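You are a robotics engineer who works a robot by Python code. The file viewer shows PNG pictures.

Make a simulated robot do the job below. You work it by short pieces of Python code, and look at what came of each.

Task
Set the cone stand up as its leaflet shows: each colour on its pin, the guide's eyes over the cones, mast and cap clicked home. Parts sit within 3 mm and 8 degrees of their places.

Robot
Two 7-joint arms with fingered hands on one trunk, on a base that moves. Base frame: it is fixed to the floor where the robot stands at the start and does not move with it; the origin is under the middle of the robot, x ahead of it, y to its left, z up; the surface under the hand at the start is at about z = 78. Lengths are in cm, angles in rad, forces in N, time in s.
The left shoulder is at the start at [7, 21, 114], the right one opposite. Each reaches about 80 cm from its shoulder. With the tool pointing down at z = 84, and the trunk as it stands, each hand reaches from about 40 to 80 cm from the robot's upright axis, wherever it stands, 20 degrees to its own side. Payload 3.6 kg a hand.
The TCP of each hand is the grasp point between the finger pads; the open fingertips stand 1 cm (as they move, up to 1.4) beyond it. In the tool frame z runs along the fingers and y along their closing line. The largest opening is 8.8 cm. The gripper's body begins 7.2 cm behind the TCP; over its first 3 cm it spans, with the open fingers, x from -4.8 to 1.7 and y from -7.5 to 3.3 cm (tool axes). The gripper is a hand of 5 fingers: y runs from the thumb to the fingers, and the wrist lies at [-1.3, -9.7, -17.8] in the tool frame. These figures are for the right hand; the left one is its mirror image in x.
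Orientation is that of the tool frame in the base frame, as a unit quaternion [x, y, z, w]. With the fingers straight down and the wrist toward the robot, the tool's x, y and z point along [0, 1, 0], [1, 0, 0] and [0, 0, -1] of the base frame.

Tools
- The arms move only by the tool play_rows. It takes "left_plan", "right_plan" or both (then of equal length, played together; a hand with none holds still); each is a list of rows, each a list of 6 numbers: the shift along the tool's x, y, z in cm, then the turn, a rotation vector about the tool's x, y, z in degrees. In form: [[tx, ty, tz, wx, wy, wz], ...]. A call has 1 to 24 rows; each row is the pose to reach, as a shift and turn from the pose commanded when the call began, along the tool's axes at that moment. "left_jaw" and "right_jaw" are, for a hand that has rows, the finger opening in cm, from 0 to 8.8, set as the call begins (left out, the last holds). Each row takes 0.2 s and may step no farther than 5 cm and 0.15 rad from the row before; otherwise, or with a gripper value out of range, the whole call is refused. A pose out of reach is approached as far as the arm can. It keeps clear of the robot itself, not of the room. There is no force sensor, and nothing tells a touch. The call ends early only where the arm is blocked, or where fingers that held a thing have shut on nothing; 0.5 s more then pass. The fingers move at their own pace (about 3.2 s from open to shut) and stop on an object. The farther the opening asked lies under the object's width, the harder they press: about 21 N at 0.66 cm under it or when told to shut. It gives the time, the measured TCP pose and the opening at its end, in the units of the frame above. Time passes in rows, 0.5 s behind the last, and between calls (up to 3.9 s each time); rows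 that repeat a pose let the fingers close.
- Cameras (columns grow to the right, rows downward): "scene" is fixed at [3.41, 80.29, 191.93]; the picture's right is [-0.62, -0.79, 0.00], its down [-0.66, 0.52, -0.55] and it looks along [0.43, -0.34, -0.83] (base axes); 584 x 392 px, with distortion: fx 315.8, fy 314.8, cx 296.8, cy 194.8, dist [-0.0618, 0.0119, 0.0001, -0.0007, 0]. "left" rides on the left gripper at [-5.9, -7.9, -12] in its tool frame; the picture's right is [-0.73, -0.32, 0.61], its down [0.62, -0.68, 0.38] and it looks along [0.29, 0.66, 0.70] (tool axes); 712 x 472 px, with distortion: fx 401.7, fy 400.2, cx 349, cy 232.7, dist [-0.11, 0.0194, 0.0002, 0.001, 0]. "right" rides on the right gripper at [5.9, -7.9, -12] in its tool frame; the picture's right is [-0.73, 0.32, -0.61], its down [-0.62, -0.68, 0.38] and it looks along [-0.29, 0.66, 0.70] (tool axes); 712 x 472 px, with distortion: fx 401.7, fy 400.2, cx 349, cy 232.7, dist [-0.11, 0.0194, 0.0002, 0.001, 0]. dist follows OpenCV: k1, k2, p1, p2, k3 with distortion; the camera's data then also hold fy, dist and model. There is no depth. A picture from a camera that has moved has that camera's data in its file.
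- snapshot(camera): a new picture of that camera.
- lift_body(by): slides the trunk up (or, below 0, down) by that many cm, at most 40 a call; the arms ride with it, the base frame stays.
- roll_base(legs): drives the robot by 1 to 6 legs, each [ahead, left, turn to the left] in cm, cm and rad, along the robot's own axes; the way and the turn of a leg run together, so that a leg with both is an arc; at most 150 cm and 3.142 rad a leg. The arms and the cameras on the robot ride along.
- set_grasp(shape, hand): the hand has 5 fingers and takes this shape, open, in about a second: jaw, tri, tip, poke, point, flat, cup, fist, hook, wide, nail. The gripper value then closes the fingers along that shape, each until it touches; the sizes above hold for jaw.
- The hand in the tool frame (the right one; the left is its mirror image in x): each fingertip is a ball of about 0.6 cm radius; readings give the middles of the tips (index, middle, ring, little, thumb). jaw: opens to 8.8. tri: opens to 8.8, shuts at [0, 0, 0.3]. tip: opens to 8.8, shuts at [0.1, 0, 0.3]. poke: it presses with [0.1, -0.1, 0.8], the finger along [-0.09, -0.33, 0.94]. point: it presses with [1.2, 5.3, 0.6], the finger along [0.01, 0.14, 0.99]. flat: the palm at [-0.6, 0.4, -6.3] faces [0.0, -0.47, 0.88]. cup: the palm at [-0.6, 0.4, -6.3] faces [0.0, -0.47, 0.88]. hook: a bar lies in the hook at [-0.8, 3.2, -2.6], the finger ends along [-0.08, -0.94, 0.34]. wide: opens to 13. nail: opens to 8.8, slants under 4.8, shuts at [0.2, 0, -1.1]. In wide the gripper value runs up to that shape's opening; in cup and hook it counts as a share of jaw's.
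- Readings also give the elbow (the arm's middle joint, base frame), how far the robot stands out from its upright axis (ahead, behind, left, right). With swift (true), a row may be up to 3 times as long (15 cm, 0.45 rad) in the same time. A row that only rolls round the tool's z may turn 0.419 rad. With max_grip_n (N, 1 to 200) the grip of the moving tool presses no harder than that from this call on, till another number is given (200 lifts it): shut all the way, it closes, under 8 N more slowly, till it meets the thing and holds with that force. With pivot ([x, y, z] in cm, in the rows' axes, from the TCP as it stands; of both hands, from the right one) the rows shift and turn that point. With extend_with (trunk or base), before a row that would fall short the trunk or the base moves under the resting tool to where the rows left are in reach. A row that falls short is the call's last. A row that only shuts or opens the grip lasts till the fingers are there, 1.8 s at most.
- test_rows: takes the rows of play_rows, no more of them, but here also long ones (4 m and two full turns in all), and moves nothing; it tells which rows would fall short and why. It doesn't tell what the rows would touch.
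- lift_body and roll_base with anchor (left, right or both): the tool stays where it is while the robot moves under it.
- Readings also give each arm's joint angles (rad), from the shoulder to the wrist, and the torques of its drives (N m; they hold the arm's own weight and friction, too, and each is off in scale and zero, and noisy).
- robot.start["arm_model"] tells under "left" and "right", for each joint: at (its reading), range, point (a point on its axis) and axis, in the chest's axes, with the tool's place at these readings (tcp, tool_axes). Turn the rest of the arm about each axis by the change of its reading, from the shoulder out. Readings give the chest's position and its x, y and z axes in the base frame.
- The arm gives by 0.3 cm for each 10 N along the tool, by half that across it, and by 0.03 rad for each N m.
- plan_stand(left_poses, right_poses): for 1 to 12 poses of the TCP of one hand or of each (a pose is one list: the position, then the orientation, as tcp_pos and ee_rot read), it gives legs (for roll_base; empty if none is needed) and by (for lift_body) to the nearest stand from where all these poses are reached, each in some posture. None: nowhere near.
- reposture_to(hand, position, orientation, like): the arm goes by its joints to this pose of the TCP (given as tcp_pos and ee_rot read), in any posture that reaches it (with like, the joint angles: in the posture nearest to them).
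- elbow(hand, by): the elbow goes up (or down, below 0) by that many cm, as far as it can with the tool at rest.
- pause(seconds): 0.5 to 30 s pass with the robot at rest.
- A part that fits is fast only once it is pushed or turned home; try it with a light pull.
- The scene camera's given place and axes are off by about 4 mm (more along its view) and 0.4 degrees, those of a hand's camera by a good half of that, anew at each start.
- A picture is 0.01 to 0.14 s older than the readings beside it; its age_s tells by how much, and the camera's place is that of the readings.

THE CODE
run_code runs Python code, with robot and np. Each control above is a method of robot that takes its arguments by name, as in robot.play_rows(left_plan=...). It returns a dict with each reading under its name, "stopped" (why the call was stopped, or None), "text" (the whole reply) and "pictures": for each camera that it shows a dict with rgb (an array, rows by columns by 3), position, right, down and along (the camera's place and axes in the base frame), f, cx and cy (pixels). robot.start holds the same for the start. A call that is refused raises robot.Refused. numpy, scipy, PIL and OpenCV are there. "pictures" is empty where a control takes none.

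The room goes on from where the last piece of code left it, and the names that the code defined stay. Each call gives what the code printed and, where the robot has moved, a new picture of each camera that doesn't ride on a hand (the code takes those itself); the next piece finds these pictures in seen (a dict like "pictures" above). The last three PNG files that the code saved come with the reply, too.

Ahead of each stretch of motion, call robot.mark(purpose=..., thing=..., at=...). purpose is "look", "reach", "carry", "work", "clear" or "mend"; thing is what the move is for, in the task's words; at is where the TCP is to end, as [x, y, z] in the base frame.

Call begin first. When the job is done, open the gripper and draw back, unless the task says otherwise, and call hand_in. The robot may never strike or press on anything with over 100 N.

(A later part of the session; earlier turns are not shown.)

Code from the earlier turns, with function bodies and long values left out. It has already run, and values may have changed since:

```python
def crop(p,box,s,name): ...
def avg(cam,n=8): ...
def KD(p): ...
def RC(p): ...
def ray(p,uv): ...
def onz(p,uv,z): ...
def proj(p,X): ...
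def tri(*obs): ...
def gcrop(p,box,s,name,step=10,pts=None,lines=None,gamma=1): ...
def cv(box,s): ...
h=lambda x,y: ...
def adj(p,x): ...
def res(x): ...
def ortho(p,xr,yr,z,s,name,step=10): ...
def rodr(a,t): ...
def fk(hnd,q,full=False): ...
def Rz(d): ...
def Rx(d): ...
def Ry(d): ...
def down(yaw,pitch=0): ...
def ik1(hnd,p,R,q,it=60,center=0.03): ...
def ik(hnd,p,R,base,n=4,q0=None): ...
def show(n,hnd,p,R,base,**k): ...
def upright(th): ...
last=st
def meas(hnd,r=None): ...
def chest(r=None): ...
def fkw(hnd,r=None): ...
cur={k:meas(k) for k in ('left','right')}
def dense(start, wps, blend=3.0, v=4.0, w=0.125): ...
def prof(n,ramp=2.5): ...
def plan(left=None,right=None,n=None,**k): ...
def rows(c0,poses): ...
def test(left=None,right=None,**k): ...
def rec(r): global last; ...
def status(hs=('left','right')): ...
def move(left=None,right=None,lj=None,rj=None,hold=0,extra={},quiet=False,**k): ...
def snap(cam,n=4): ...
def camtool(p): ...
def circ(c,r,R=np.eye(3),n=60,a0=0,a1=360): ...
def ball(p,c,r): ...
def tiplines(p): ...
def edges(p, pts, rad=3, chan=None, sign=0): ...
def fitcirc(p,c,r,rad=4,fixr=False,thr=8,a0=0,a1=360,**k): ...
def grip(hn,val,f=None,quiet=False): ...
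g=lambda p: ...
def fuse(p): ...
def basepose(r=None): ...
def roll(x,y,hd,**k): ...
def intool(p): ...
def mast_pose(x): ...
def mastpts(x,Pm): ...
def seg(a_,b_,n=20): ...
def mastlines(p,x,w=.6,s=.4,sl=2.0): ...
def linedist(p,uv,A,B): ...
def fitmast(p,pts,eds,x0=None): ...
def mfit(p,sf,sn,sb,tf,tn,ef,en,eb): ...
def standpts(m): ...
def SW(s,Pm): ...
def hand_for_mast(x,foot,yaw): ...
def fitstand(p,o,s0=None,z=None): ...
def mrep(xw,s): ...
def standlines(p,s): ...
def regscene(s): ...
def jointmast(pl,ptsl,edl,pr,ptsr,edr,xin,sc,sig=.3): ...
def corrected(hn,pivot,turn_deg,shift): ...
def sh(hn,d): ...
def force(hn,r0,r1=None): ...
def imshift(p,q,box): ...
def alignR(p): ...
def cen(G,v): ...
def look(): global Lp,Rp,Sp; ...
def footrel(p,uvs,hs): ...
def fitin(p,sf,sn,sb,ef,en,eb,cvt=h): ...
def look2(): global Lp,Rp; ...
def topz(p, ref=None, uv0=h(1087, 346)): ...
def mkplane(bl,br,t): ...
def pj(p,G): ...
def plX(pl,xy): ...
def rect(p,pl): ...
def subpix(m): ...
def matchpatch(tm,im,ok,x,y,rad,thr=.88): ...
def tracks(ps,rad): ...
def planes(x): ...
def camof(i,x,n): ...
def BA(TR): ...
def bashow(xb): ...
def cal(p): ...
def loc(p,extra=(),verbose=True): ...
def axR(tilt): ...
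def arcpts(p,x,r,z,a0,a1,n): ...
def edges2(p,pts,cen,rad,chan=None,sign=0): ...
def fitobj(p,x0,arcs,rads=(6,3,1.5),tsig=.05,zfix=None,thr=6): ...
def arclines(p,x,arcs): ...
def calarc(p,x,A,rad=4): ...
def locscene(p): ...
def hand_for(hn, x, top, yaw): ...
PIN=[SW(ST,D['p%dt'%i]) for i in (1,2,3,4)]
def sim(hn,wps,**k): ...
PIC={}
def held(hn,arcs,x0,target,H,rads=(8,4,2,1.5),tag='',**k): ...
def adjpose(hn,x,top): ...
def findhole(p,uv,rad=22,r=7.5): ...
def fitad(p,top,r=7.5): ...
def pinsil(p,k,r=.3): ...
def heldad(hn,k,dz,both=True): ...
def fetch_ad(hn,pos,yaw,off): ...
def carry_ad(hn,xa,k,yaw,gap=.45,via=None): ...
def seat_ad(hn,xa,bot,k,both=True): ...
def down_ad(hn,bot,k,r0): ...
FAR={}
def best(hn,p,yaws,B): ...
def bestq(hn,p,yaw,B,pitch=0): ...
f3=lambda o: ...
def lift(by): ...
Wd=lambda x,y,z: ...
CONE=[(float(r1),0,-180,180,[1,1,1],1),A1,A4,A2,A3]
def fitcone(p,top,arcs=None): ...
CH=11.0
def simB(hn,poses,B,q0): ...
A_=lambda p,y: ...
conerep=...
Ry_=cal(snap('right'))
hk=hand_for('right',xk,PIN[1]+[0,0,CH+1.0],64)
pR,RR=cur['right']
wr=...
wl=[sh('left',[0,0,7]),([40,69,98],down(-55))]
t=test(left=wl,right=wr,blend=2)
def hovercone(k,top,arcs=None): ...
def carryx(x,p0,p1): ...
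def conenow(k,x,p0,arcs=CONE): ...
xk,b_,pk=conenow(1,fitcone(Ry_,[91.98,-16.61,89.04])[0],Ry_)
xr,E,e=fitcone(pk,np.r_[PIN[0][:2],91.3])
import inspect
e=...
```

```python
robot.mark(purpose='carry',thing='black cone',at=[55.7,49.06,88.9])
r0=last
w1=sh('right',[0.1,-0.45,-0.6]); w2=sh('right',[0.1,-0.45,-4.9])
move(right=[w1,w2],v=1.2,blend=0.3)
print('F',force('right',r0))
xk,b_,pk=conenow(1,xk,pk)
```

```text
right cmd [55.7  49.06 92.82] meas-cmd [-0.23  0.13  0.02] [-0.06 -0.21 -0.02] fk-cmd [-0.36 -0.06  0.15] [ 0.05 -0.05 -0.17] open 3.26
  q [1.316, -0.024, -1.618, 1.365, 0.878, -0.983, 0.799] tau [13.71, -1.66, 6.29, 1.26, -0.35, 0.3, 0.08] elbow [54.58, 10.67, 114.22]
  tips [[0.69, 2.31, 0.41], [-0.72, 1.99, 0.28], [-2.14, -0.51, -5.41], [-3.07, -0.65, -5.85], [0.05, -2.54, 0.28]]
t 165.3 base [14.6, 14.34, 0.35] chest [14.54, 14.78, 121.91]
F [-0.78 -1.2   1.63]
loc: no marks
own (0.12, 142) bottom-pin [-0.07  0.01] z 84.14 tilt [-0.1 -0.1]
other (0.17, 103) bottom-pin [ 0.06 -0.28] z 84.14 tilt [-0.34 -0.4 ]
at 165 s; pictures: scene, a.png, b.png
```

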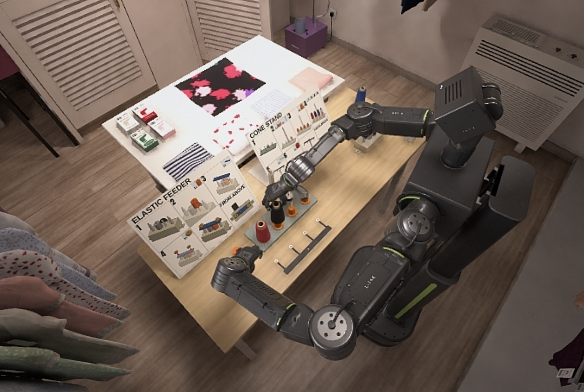

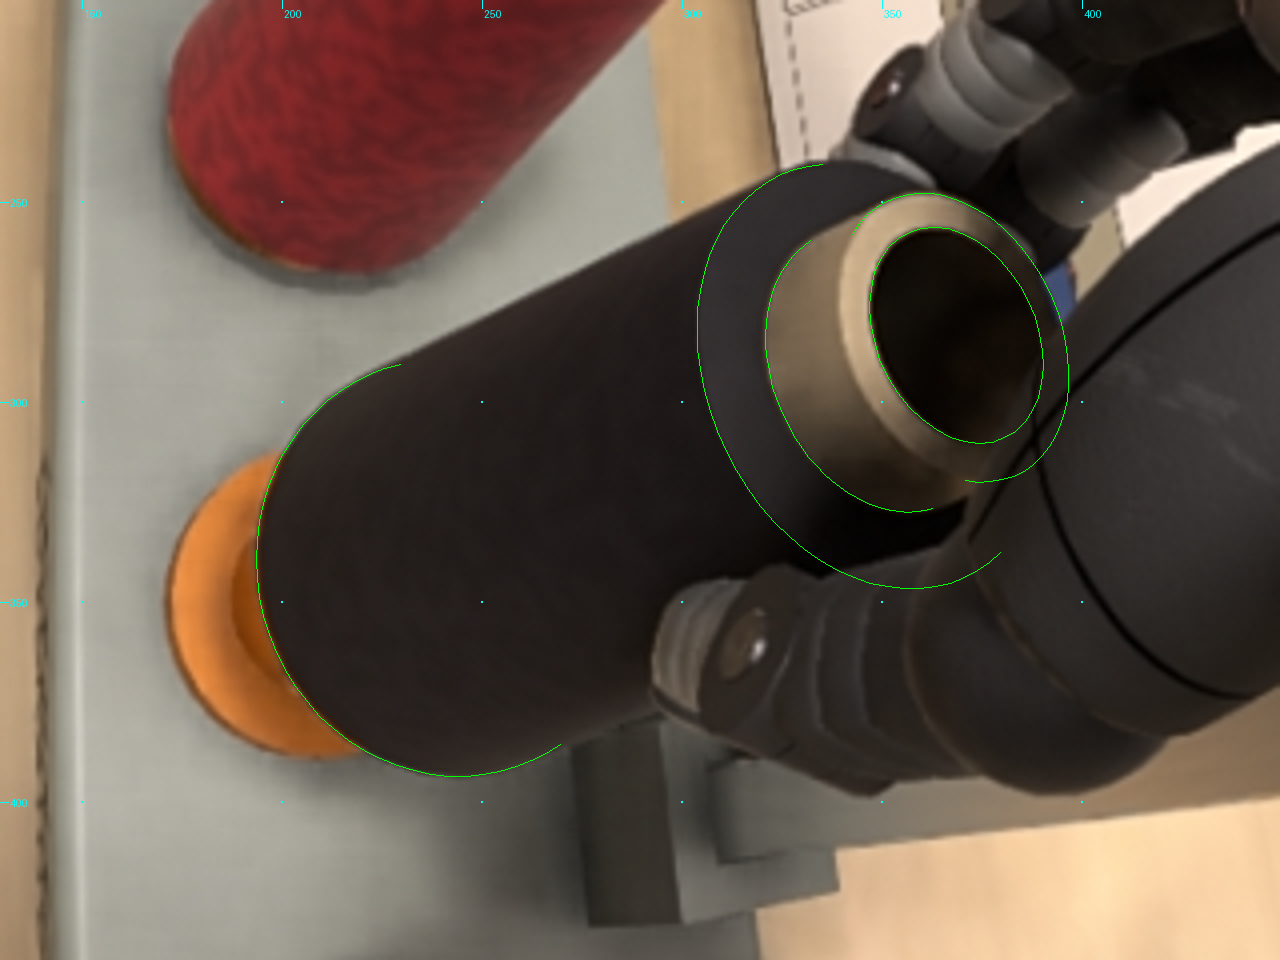

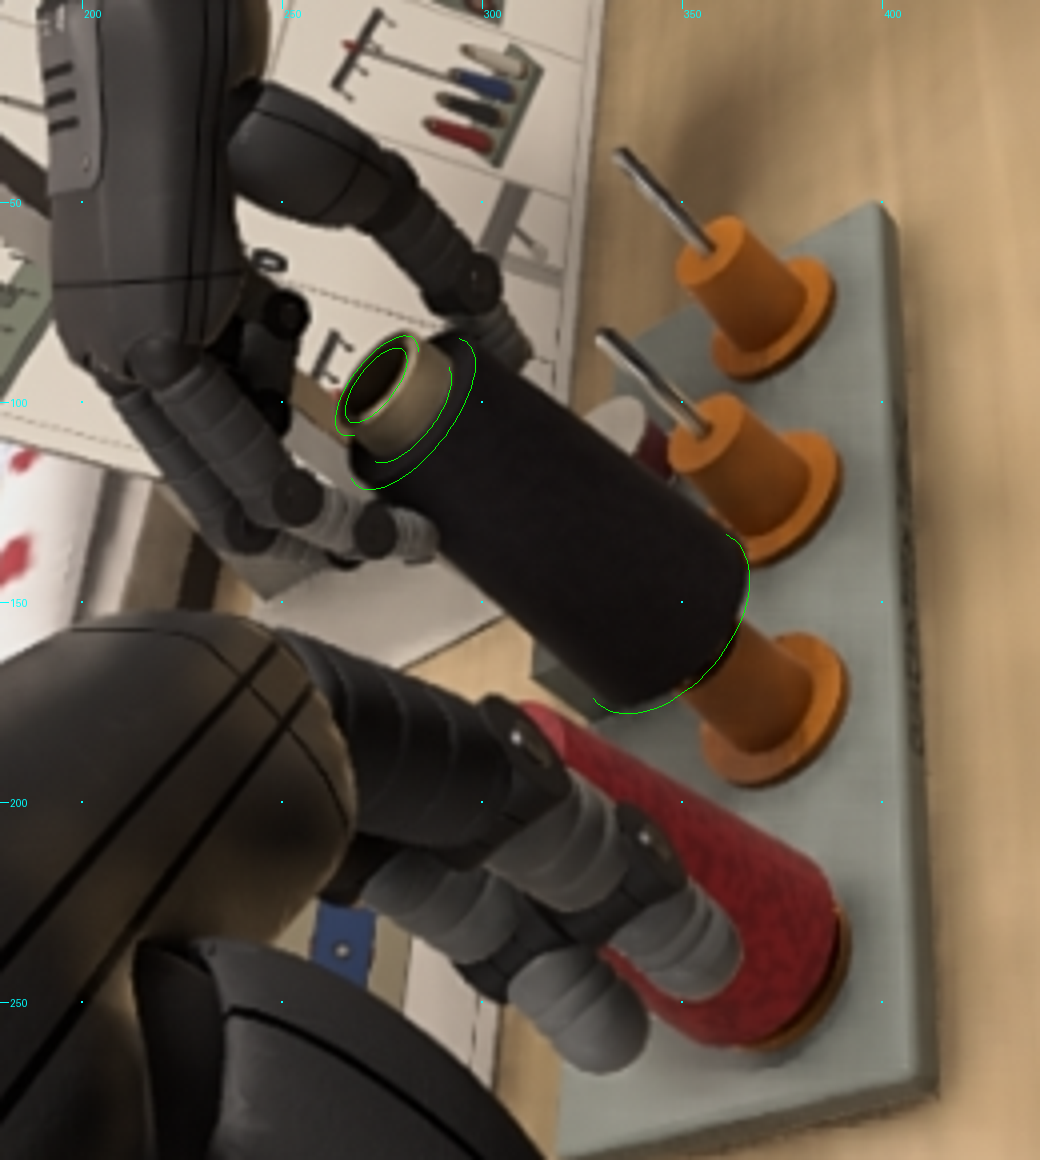

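```python
r0=last
w1=sh('right',[0.02,0.2,-0.2]); w2=sh('right',[0.02,0.2,-3.8])
move(right=[w1,w2],v=0.8,blend=0.2)
print('F',force('right',r0))
xk,b_,pk=conenow(1,xk,pk)
```

```text
right cmd [55.72 49.26 89.02] meas-cmd [-0.05  0.11  0.05] [-0.06 -0.21 -0.02] fk-cmd [-0.24 -0.02  0.25] [ 0.1  -0.06 -0.12] open 3.26
  q [1.21, -0.044, -1.595, 1.29, 0.796, -0.948, 0.752] tau [12.95, -2.29, 6.35, 1.92, -0.35, 0.39, 0.01] elbow [53.51, 10.63, 110.94]
  tips [[0.69, 2.31, 0.41], [-0.72, 1.99, 0.28], [-2.14, -0.51, -5.41], [-3.07, -0.65, -5.85], [0.05, -2.54, 0.28]]
t 167.2 base [14.6, 14.34, 0.35] chest [14.53, 14.79, 121.9]
F [-0.57  0.1   0.26]
own (0.14, 138) bottom-pin [ 0.21 -0.07] z 80.45 tilt [-0.14  0.24]
other (0.15, 95) bottom-pin [ 0.15 -0.05] z 80.45 tilt [-0.35 -0.26]
at 167 s; pictures: scene, a.png, b.png
```

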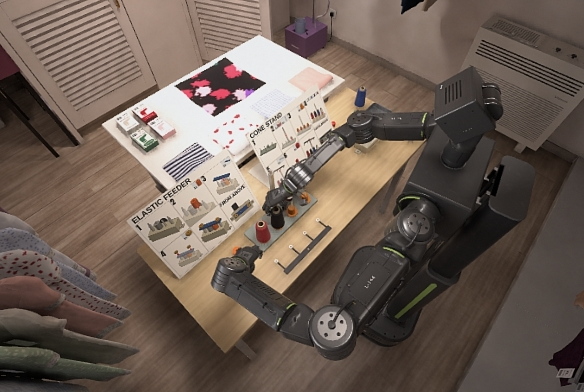

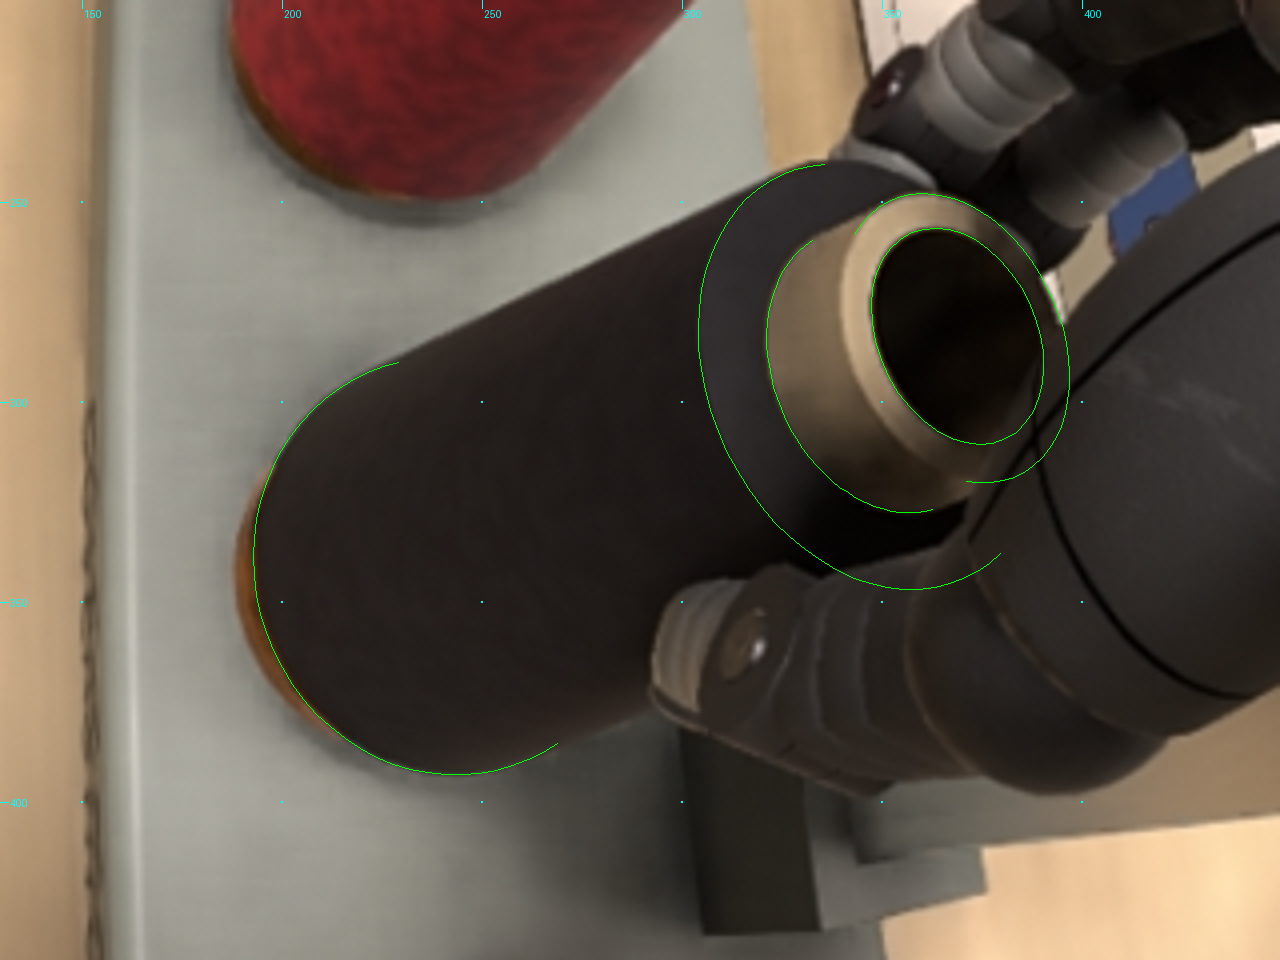

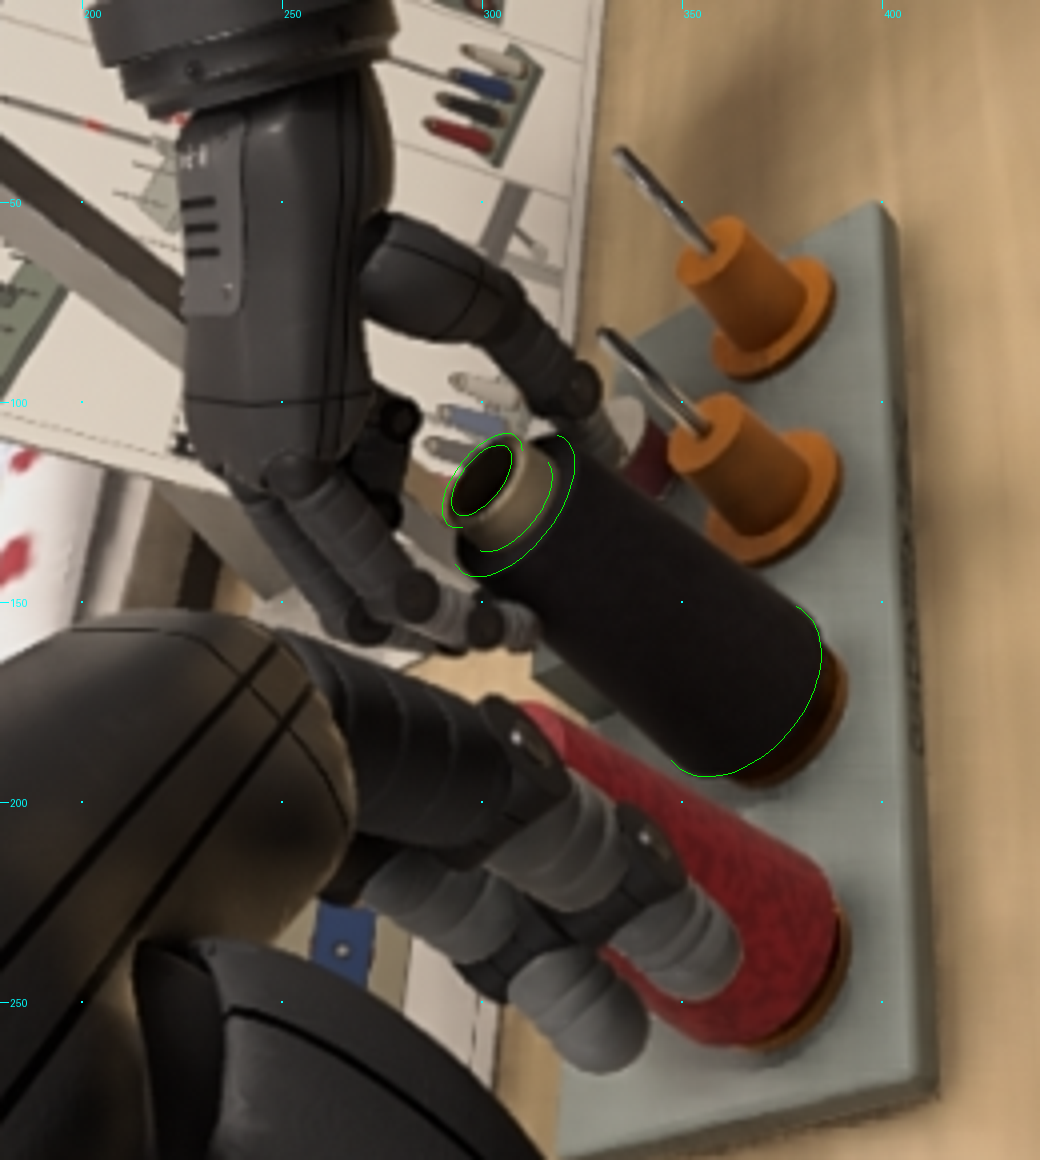

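```python
r0=last
move(right=[sh('right',[-0.18,0.04,-0.2])],n=1,quiet=True)
print('F',force('right',r0))
robot.mark(purpose='clear',thing='black cone',at=[55.0,49.3,96])
grip('right',5.6)
p=loc(snap('right'),verbose=False); x,E,e=fitcone(p,[PIN[1][0],PIN[1][1],91.3]); print(e); conerep(x,1)
q=loc(snap('left'),verbose=False); x2,E,e=fitobj(q,x,CONE,rads=(4,2,1.5),thr=3,zfix=x[2]); print(e); conerep(x2,1)
gcrop(p,(0,0,712,472),2,'a.png',50,lines=arclines(p,x,CONE))
print(FAR)
c=cur['right'][0]
B_=np.array(FAR['blue'])[:2]
wps=[A_([c[0]-0.2,c[1],93.5],64),A_([53.5,45,97],62),A_([54,30,97],52),A_([67,8,97],20),A_([77,-12,96],0),A_([B_[0]-0.5,B_[1],94],-15),A_([B_[0],B_[1],91.5],-15)]
test(right=wps,blend=2.5)
```

```text
F [ 0.29  1.02 -1.65]
right cmd [55.54 49.3  88.82] meas-cmd [-0.07  0.1   0.14] [ 0.11 -0.02 -0.13] fk-cmd [-0.12 -0.08  0.34] [ 0.09 -0.15 -0.18] open 5.84
  q [1.208, -0.045, -1.597, 1.29, 0.791, -0.948, 0.756] tau [12.58, -2.51, 5.52, 1.76, -0.22, 0.33, 0.07] elbow [53.68, 10.87, 111.06]
  tips [[0.8, 3.38, 0.39], [-0.73, 3.39, 0.34], [-2.09, -0.61, -4.78], [-3.07, -0.64, -5.19], [0.09, -3.55, 0.26]]
t 169.4 base [14.6, 14.34, 0.35] chest [14.52, 14.77, 121.9]
(0.12, 140)
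bottom-pin [ 0.12 -0.03] z 80.19 tilt [0.14 0.11]
(0.13, 97)
bottom-pin [ 0.14 -0.11] z 80.2 tilt [-0.33 -0.39]
{'green': array([ 76.42, -14.27,  89.  ]), 'black': array([ 92.05, -16.7 ,  89.05]), 'blue': array([ 87.4 , -28.3 ,  89.05]), 'cap': array([84.37, -6.6 , 79.89]), 'white': array([ 54.74, -30.44,  88.94]), 'red': array([62.  , 19.05, 89.1 ]), 'ad': array([ 96.13, -27.45,  81.92])}
26 rows: every row is in reach
right fingertips at the last pose, as now bent (base frame): [[90.6, -28.4, 91.2], [90.2, -29.8, 91.2], [86.0, -30.2, 96.4], [85.6, -31.1, 96.8], [83.7, -27.3, 91.3]]
at 169 s; pictures: scene, a.png
```

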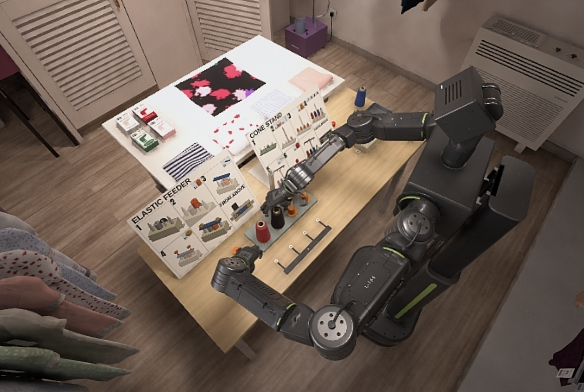

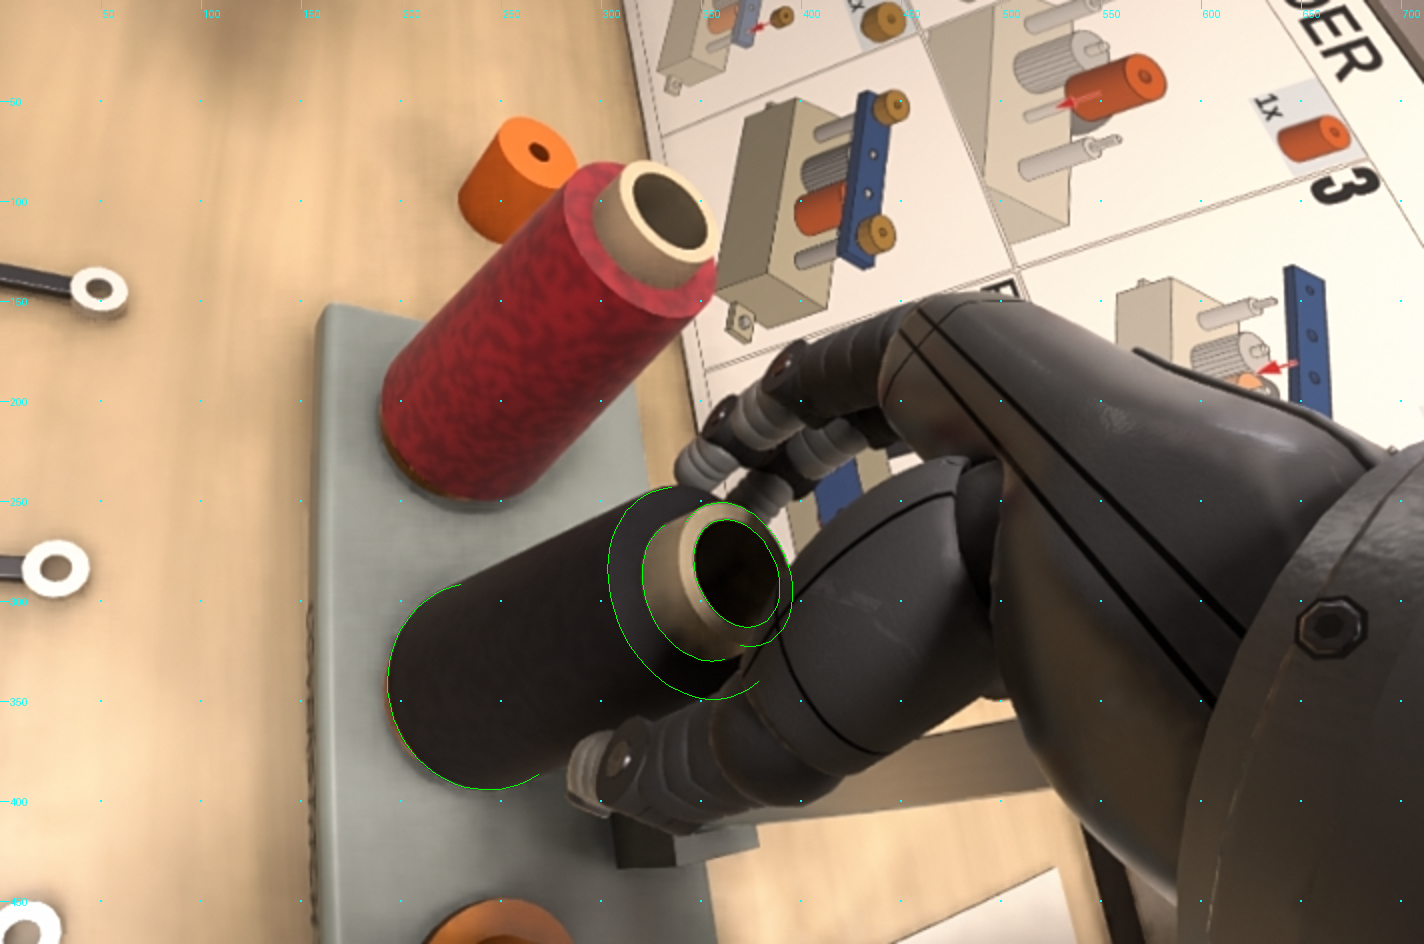

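```python
wps=[A_([c[0]-0.2,c[1],94],64),A_([52.3,45,97],62),A_([54,30,97],52),A_([67,8,97],20),A_([77,-12,96],0),A_([B_[0]-0.5,B_[1],94],-15),A_([B_[0]+0.2,B_[1],91.0],-15)]
r=test(right=wps,blend=2.5)
if 'every row is in reach' in r['text']:
    robot.mark(purpose='reach',thing='blue cone',at=[B_[0],B_[1],86.65])
    move(right=wps,blend=2.5,rj=6.0)
    p=loc(snap('right')); x,E,e=fitcone(p,FAR['blue']); print(x,e)
    x2,E,e2=fitobj(p,x,CONE,rads=(3,1.5),thr=3,zfix=89.05); print(x2,e2)
    gcrop(p,(0,0,712,472),2,'a.png',50,lines=arclines(p,x,CONE))
    # top of the cone in the tool frame
    pm,Rm=meas('right'); print('cone in tool',Rm.T@(x[:3]-pm))
```

```text
27 rows: every row is in reach
right fingertips at the last pose, as now bent (base frame): [[90.8, -28.4, 90.7], [90.4, -29.8, 90.7], [86.2, -30.2, 95.9], [85.8, -31.1, 96.3], [83.9, -27.3, 90.8]]
right cmd [ 87.6 -28.3  91. ] meas-cmd [-0.32 -0.15  0.02] [ 0.07 -0.09 -0.11] fk-cmd [-0.57 -0.23  0.03] [ 0.14 -0.15  0.02] open 6.17
  q [1.353, 1.222, -1.758, 0.915, 1.464, -0.606, 0.468] tau [9.49, 2.07, 4.69, -1.85, -0.19, 0.31, 0.09] elbow [49.73, -24.65, 118.58]
  tips [[0.82, 3.61, 0.34], [-0.68, 3.65, 0.4], [-2.11, -0.64, -4.71], [-3.07, -0.64, -5.19], [-0.06, -3.62, 0.26]]
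t 177.5 base [14.6, 14.34, 0.35] chest [14.57, 14.49, 121.87]
loc: no marks
[ 87.45 -28.37  89.11   0.    -0.  ] (0.12, 145)
[ 87.48 -28.4   89.05   0.    -0.  ] (0.19, 145)
cone in tool [0.12 0.14 1.91]
at 178 s; pictures: scene, a.png
```

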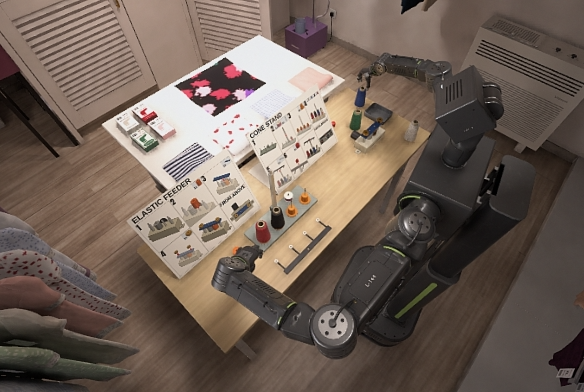

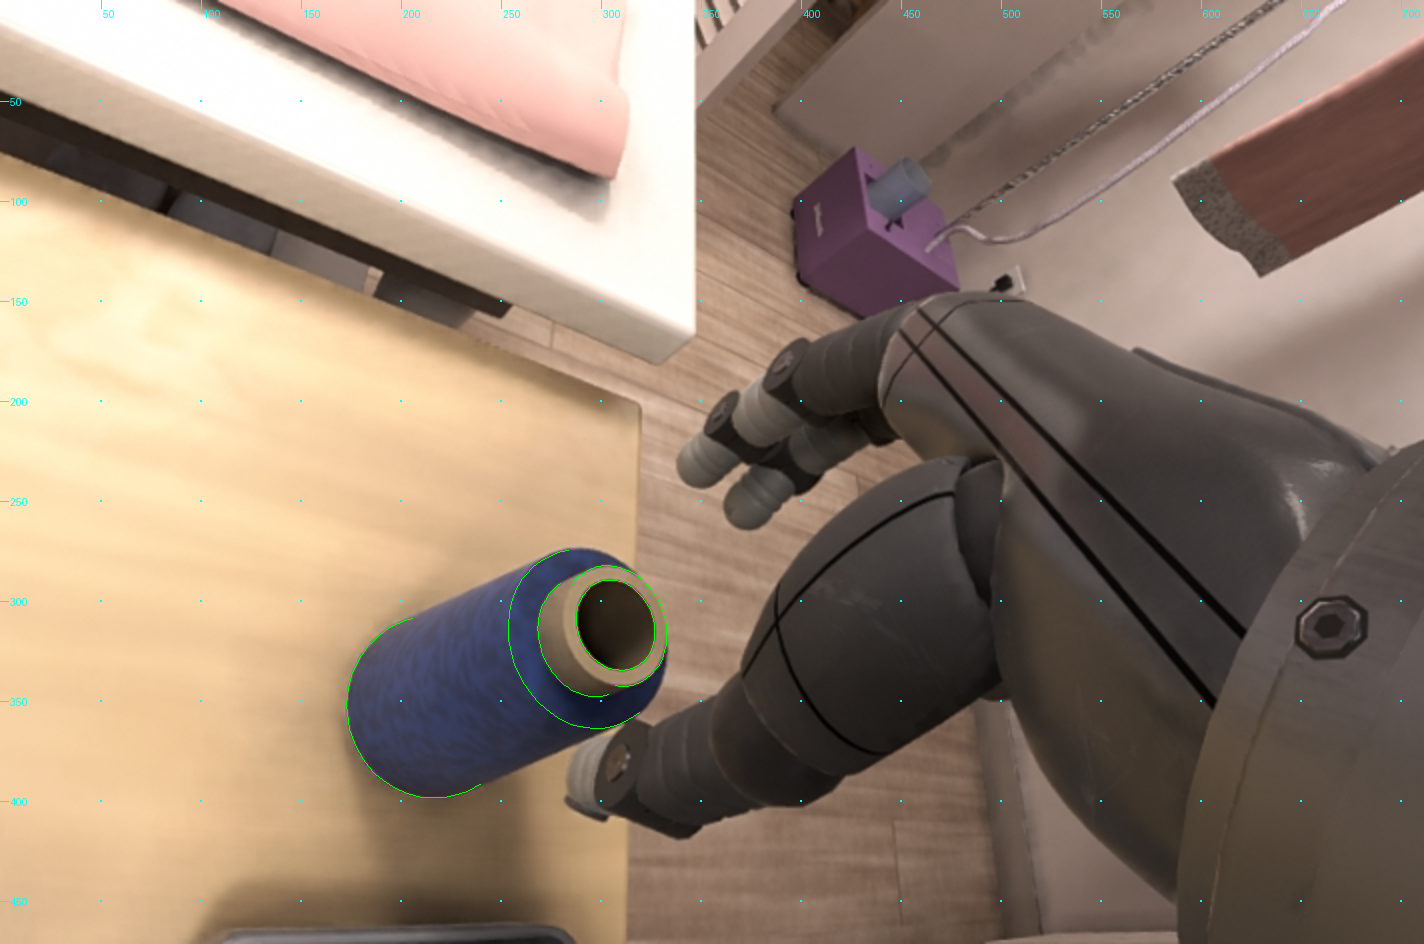

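```python
pm0,Rm0=meas('right',pk['r']); tk=Rm0.T@(xk[:3]-pm0); print('black was held at',tk)
TK=tk.copy()
d=Rm@np.r_[(Rm.T@(x[:3]-pm))[:2]-np.clip(tk[:2],-.15,.15),0]; print(d)
c=cur['right'][0]
move(right=[A_([c[0]+d[0],c[1]+d[1],89.5],-15),A_([c[0]+d[0],c[1]+d[1],86.65],-15)],v=1.3,blend=.4,quiet=True)
grip('right',0,9)
p2=loc(snap('right'),verbose=False); xk,E,e=fitcone(p2,x[:3]); pk=p2; print(xk,np.degrees(xk[3:]),e)
gcrop(p2,(0,0,712,472),2,'a.png',50,lines=arclines(p2,xk,CONE))
```

```text
black was held at [ 0.03 -0.06 -2.38]
[0.23 0.04 0.  ]
right cmd [ 87.83 -28.26  86.65] meas-cmd [-0.4   0.09  0.35] [ 0.07 -0.09 -0.11] fk-cmd [-0.5  -0.06  0.16] [ 0.08 -0.12  0.03] open 3.55
  q [1.23, 1.134, -1.733, 0.782, 1.55, -0.517, 0.407] tau [9.61, 3.83, 3.95, -1.43, -0.11, 0.36, 0.09] elbow [50.99, -22.86, 116.48]
  tips [[0.73, 2.06, 0.42], [-0.63, 2.05, 0.24], [-2.14, -0.65, -5.11], [-3.09, -0.57, -5.61], [0.03, -2.92, 0.33]]
t 181.1 base [14.6, 14.34, 0.35] chest [14.59, 14.5, 121.87]
loc: no marks
[ 87.19 -28.34  89.13  -0.    -0.  ] [-0.01 -0.18] (0.14, 111)
at 181 s; pictures: scene, a.png
```

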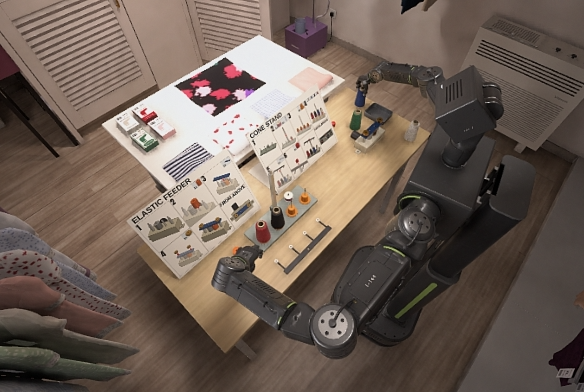

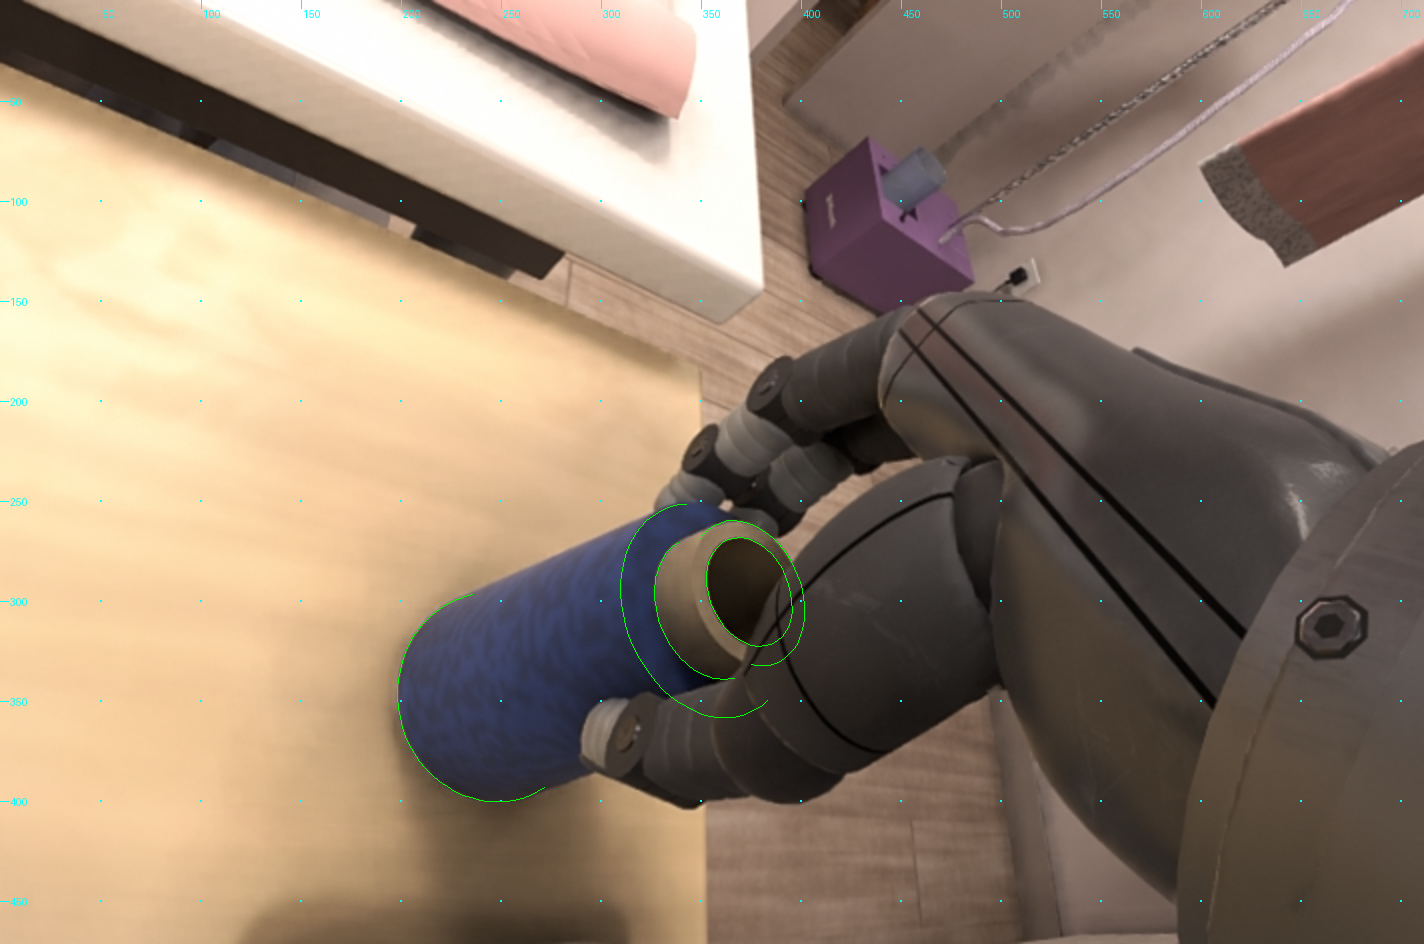

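```python
pm,Rm=meas('right'); tk=Rm.T@(xk[:3]-pm); print(tk)
c=cur['right'][0]
yw=67
tgt=np.r_[PIN[2][:2],89.2+CH]-down(yw)@tk-np.array([-0.2,0.35,0.05]); print(tgt)
wps=[A_([c[0],c[1],92],-15),A_([c[0]-2,c[1]+3,101],-10),A_([77.5,-10,101],12),A_([67,8,101],38),A_([56,30,100.5],60),A_(tgt+[0,-0.3,1.8],yw),A_(tgt,yw)]
r=test(right=wps,blend=2.5)
if 'every row is in reach' in r['text']:
    robot.mark(purpose='carry',thing='blue cone',at=[float(tgt[0]),float(tgt[1]),89.1])
    move(right=wps,blend=2.5,v=3.5)
    xk,b_,pk=conenow(2,xk,pk)
```

```text
[-0.22 -0.18 -2.13]
[56.67 41.37 98.02]
25 rows: every row is in reach
right fingertips at the last pose, as now bent (base frame): [[56.6, 43.7, 97.7], [57.9, 43.1, 97.7], [58.2, 40.1, 103.1], [59.1, 39.7, 103.6], [55.3, 38.8, 97.7]]
right cmd [56.67 41.37 98.02] meas-cmd [-0.09  0.32  0.17] [ 0.11 -0.02 -0.18] fk-cmd [-0.29  0.19  0.17] [ 0.22 -0.08 -0.26] open 3.48
  q [1.503, 0.239, -1.679, 1.714, 1.016, -0.974, 0.84] tau [12.96, -0.32, 7.09, 0.28, -0.31, 0.36, 0.05] elbow [58.41, 3.35, 119.55]
  tips [[0.73, 2.06, 0.42], [-0.67, 1.98, 0.26], [-2.19, -0.41, -5.54], [-3.11, -0.5, -5.96], [0.02, -2.93, 0.35]]
t 188.7 base [14.6, 14.34, 0.35] chest [14.65, 14.78, 121.86]
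own (0.1, 106) bottom-pin [ 0.02 -0.08] z 89.3 tilt [0.85 0.48]
other (0.27, 75) bottom-pin [-0.02 -0.13] z 89.31 tilt [-0.01  1.56]
at 189 s; pictures: scene, a.png, b.png
```

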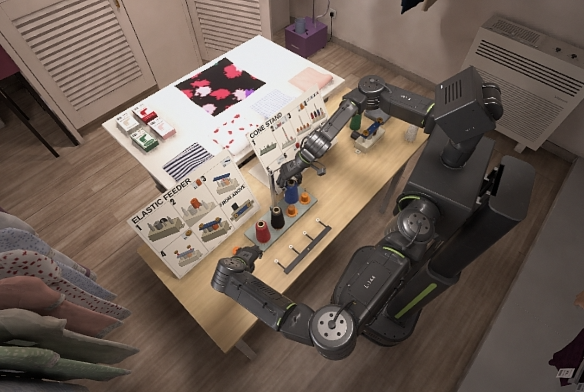

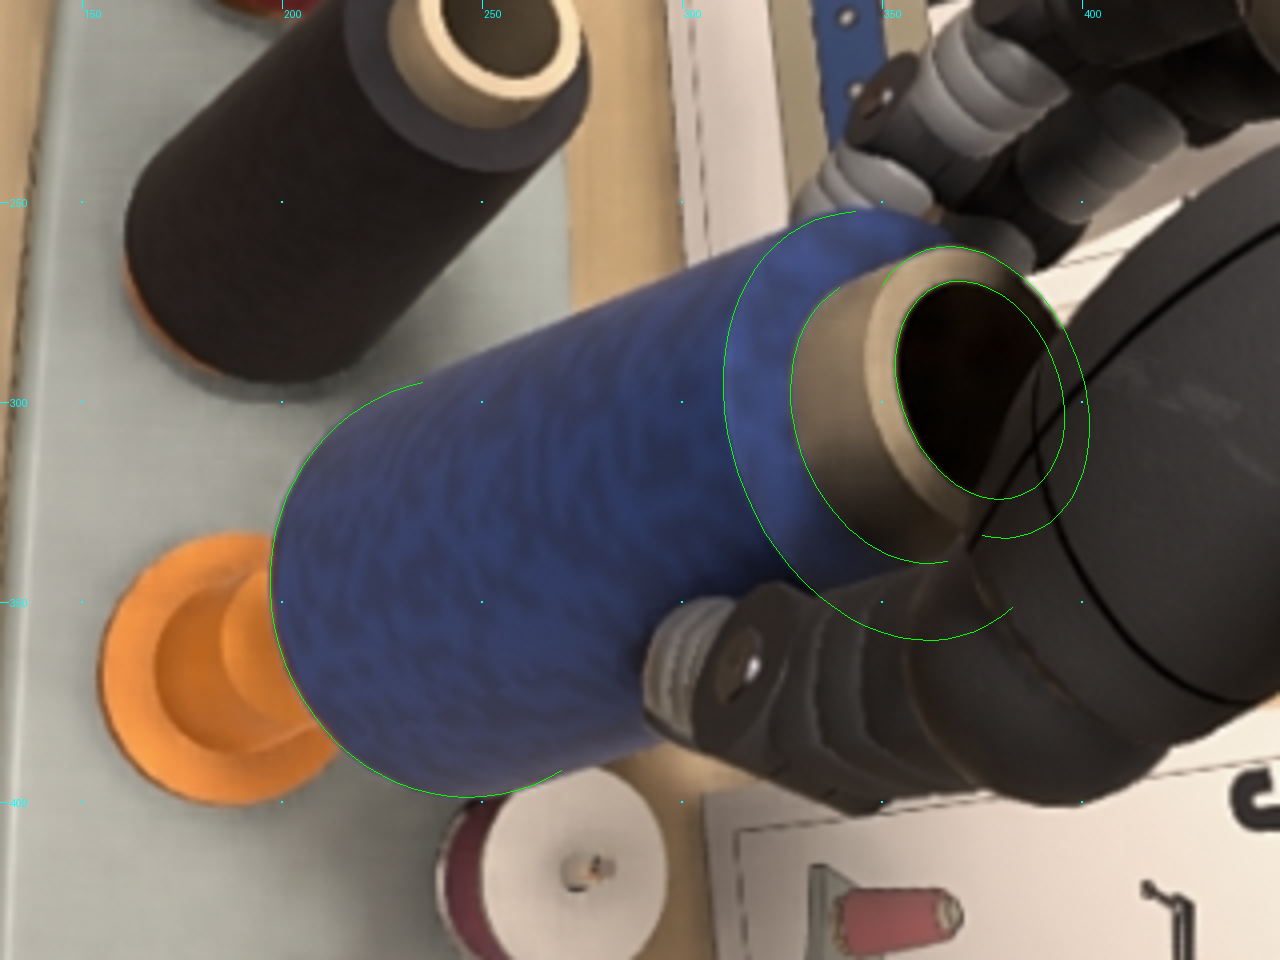

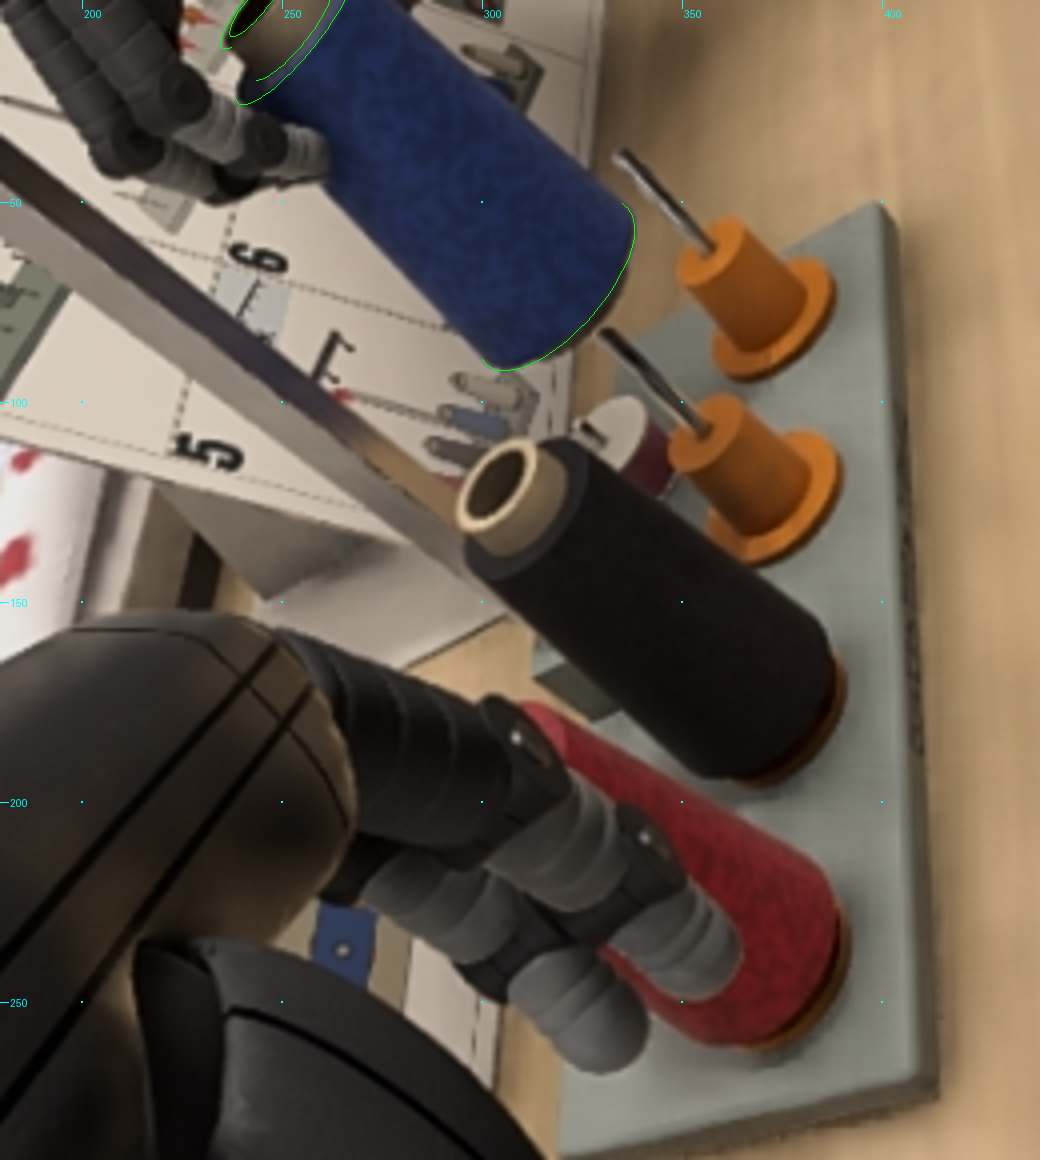

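```python
r0=last
move(right=[sh('right',[0.0,0.22,-5.1])],v=1.2)
print('F',force('right',r0))
xk,b_,pk=conenow(2,xk,pk)
```

```text
right cmd [56.67 41.59 92.92] meas-cmd [-0.07 -0.03  0.13] [ 0.11 -0.02 -0.18] fk-cmd [-0.17 -0.13  0.2 ] [ 0.25 -0.19 -0.18] open 3.36
  q [1.421, 0.227, -1.744, 1.667, 0.911, -0.899, 0.867] tau [12.69, -1.04, 6.93, 0.36, -0.22, 0.4, 0.01] elbow [58.0, 3.51, 116.84]
  tips [[0.82, 2.13, 0.45], [-0.73, 1.99, 0.28], [-2.19, -0.41, -5.54], [-3.11, -0.5, -5.96], [0.16, -2.73, 0.28]]
t 190.7 base [14.6, 14.34, 0.35] chest [14.65, 14.78, 121.89]
F [-0.39  0.23 -0.59]
own (0.12, 110) bottom-pin [ 0.3 -0.3] z 84.16 tilt [-0.2  -0.96]
other (0.18, 101) bottom-pin [ 0.3  -0.75] z 84.17 tilt [-1.98 -1.16]
at 191 s; pictures: scene, a.png, b.png
```

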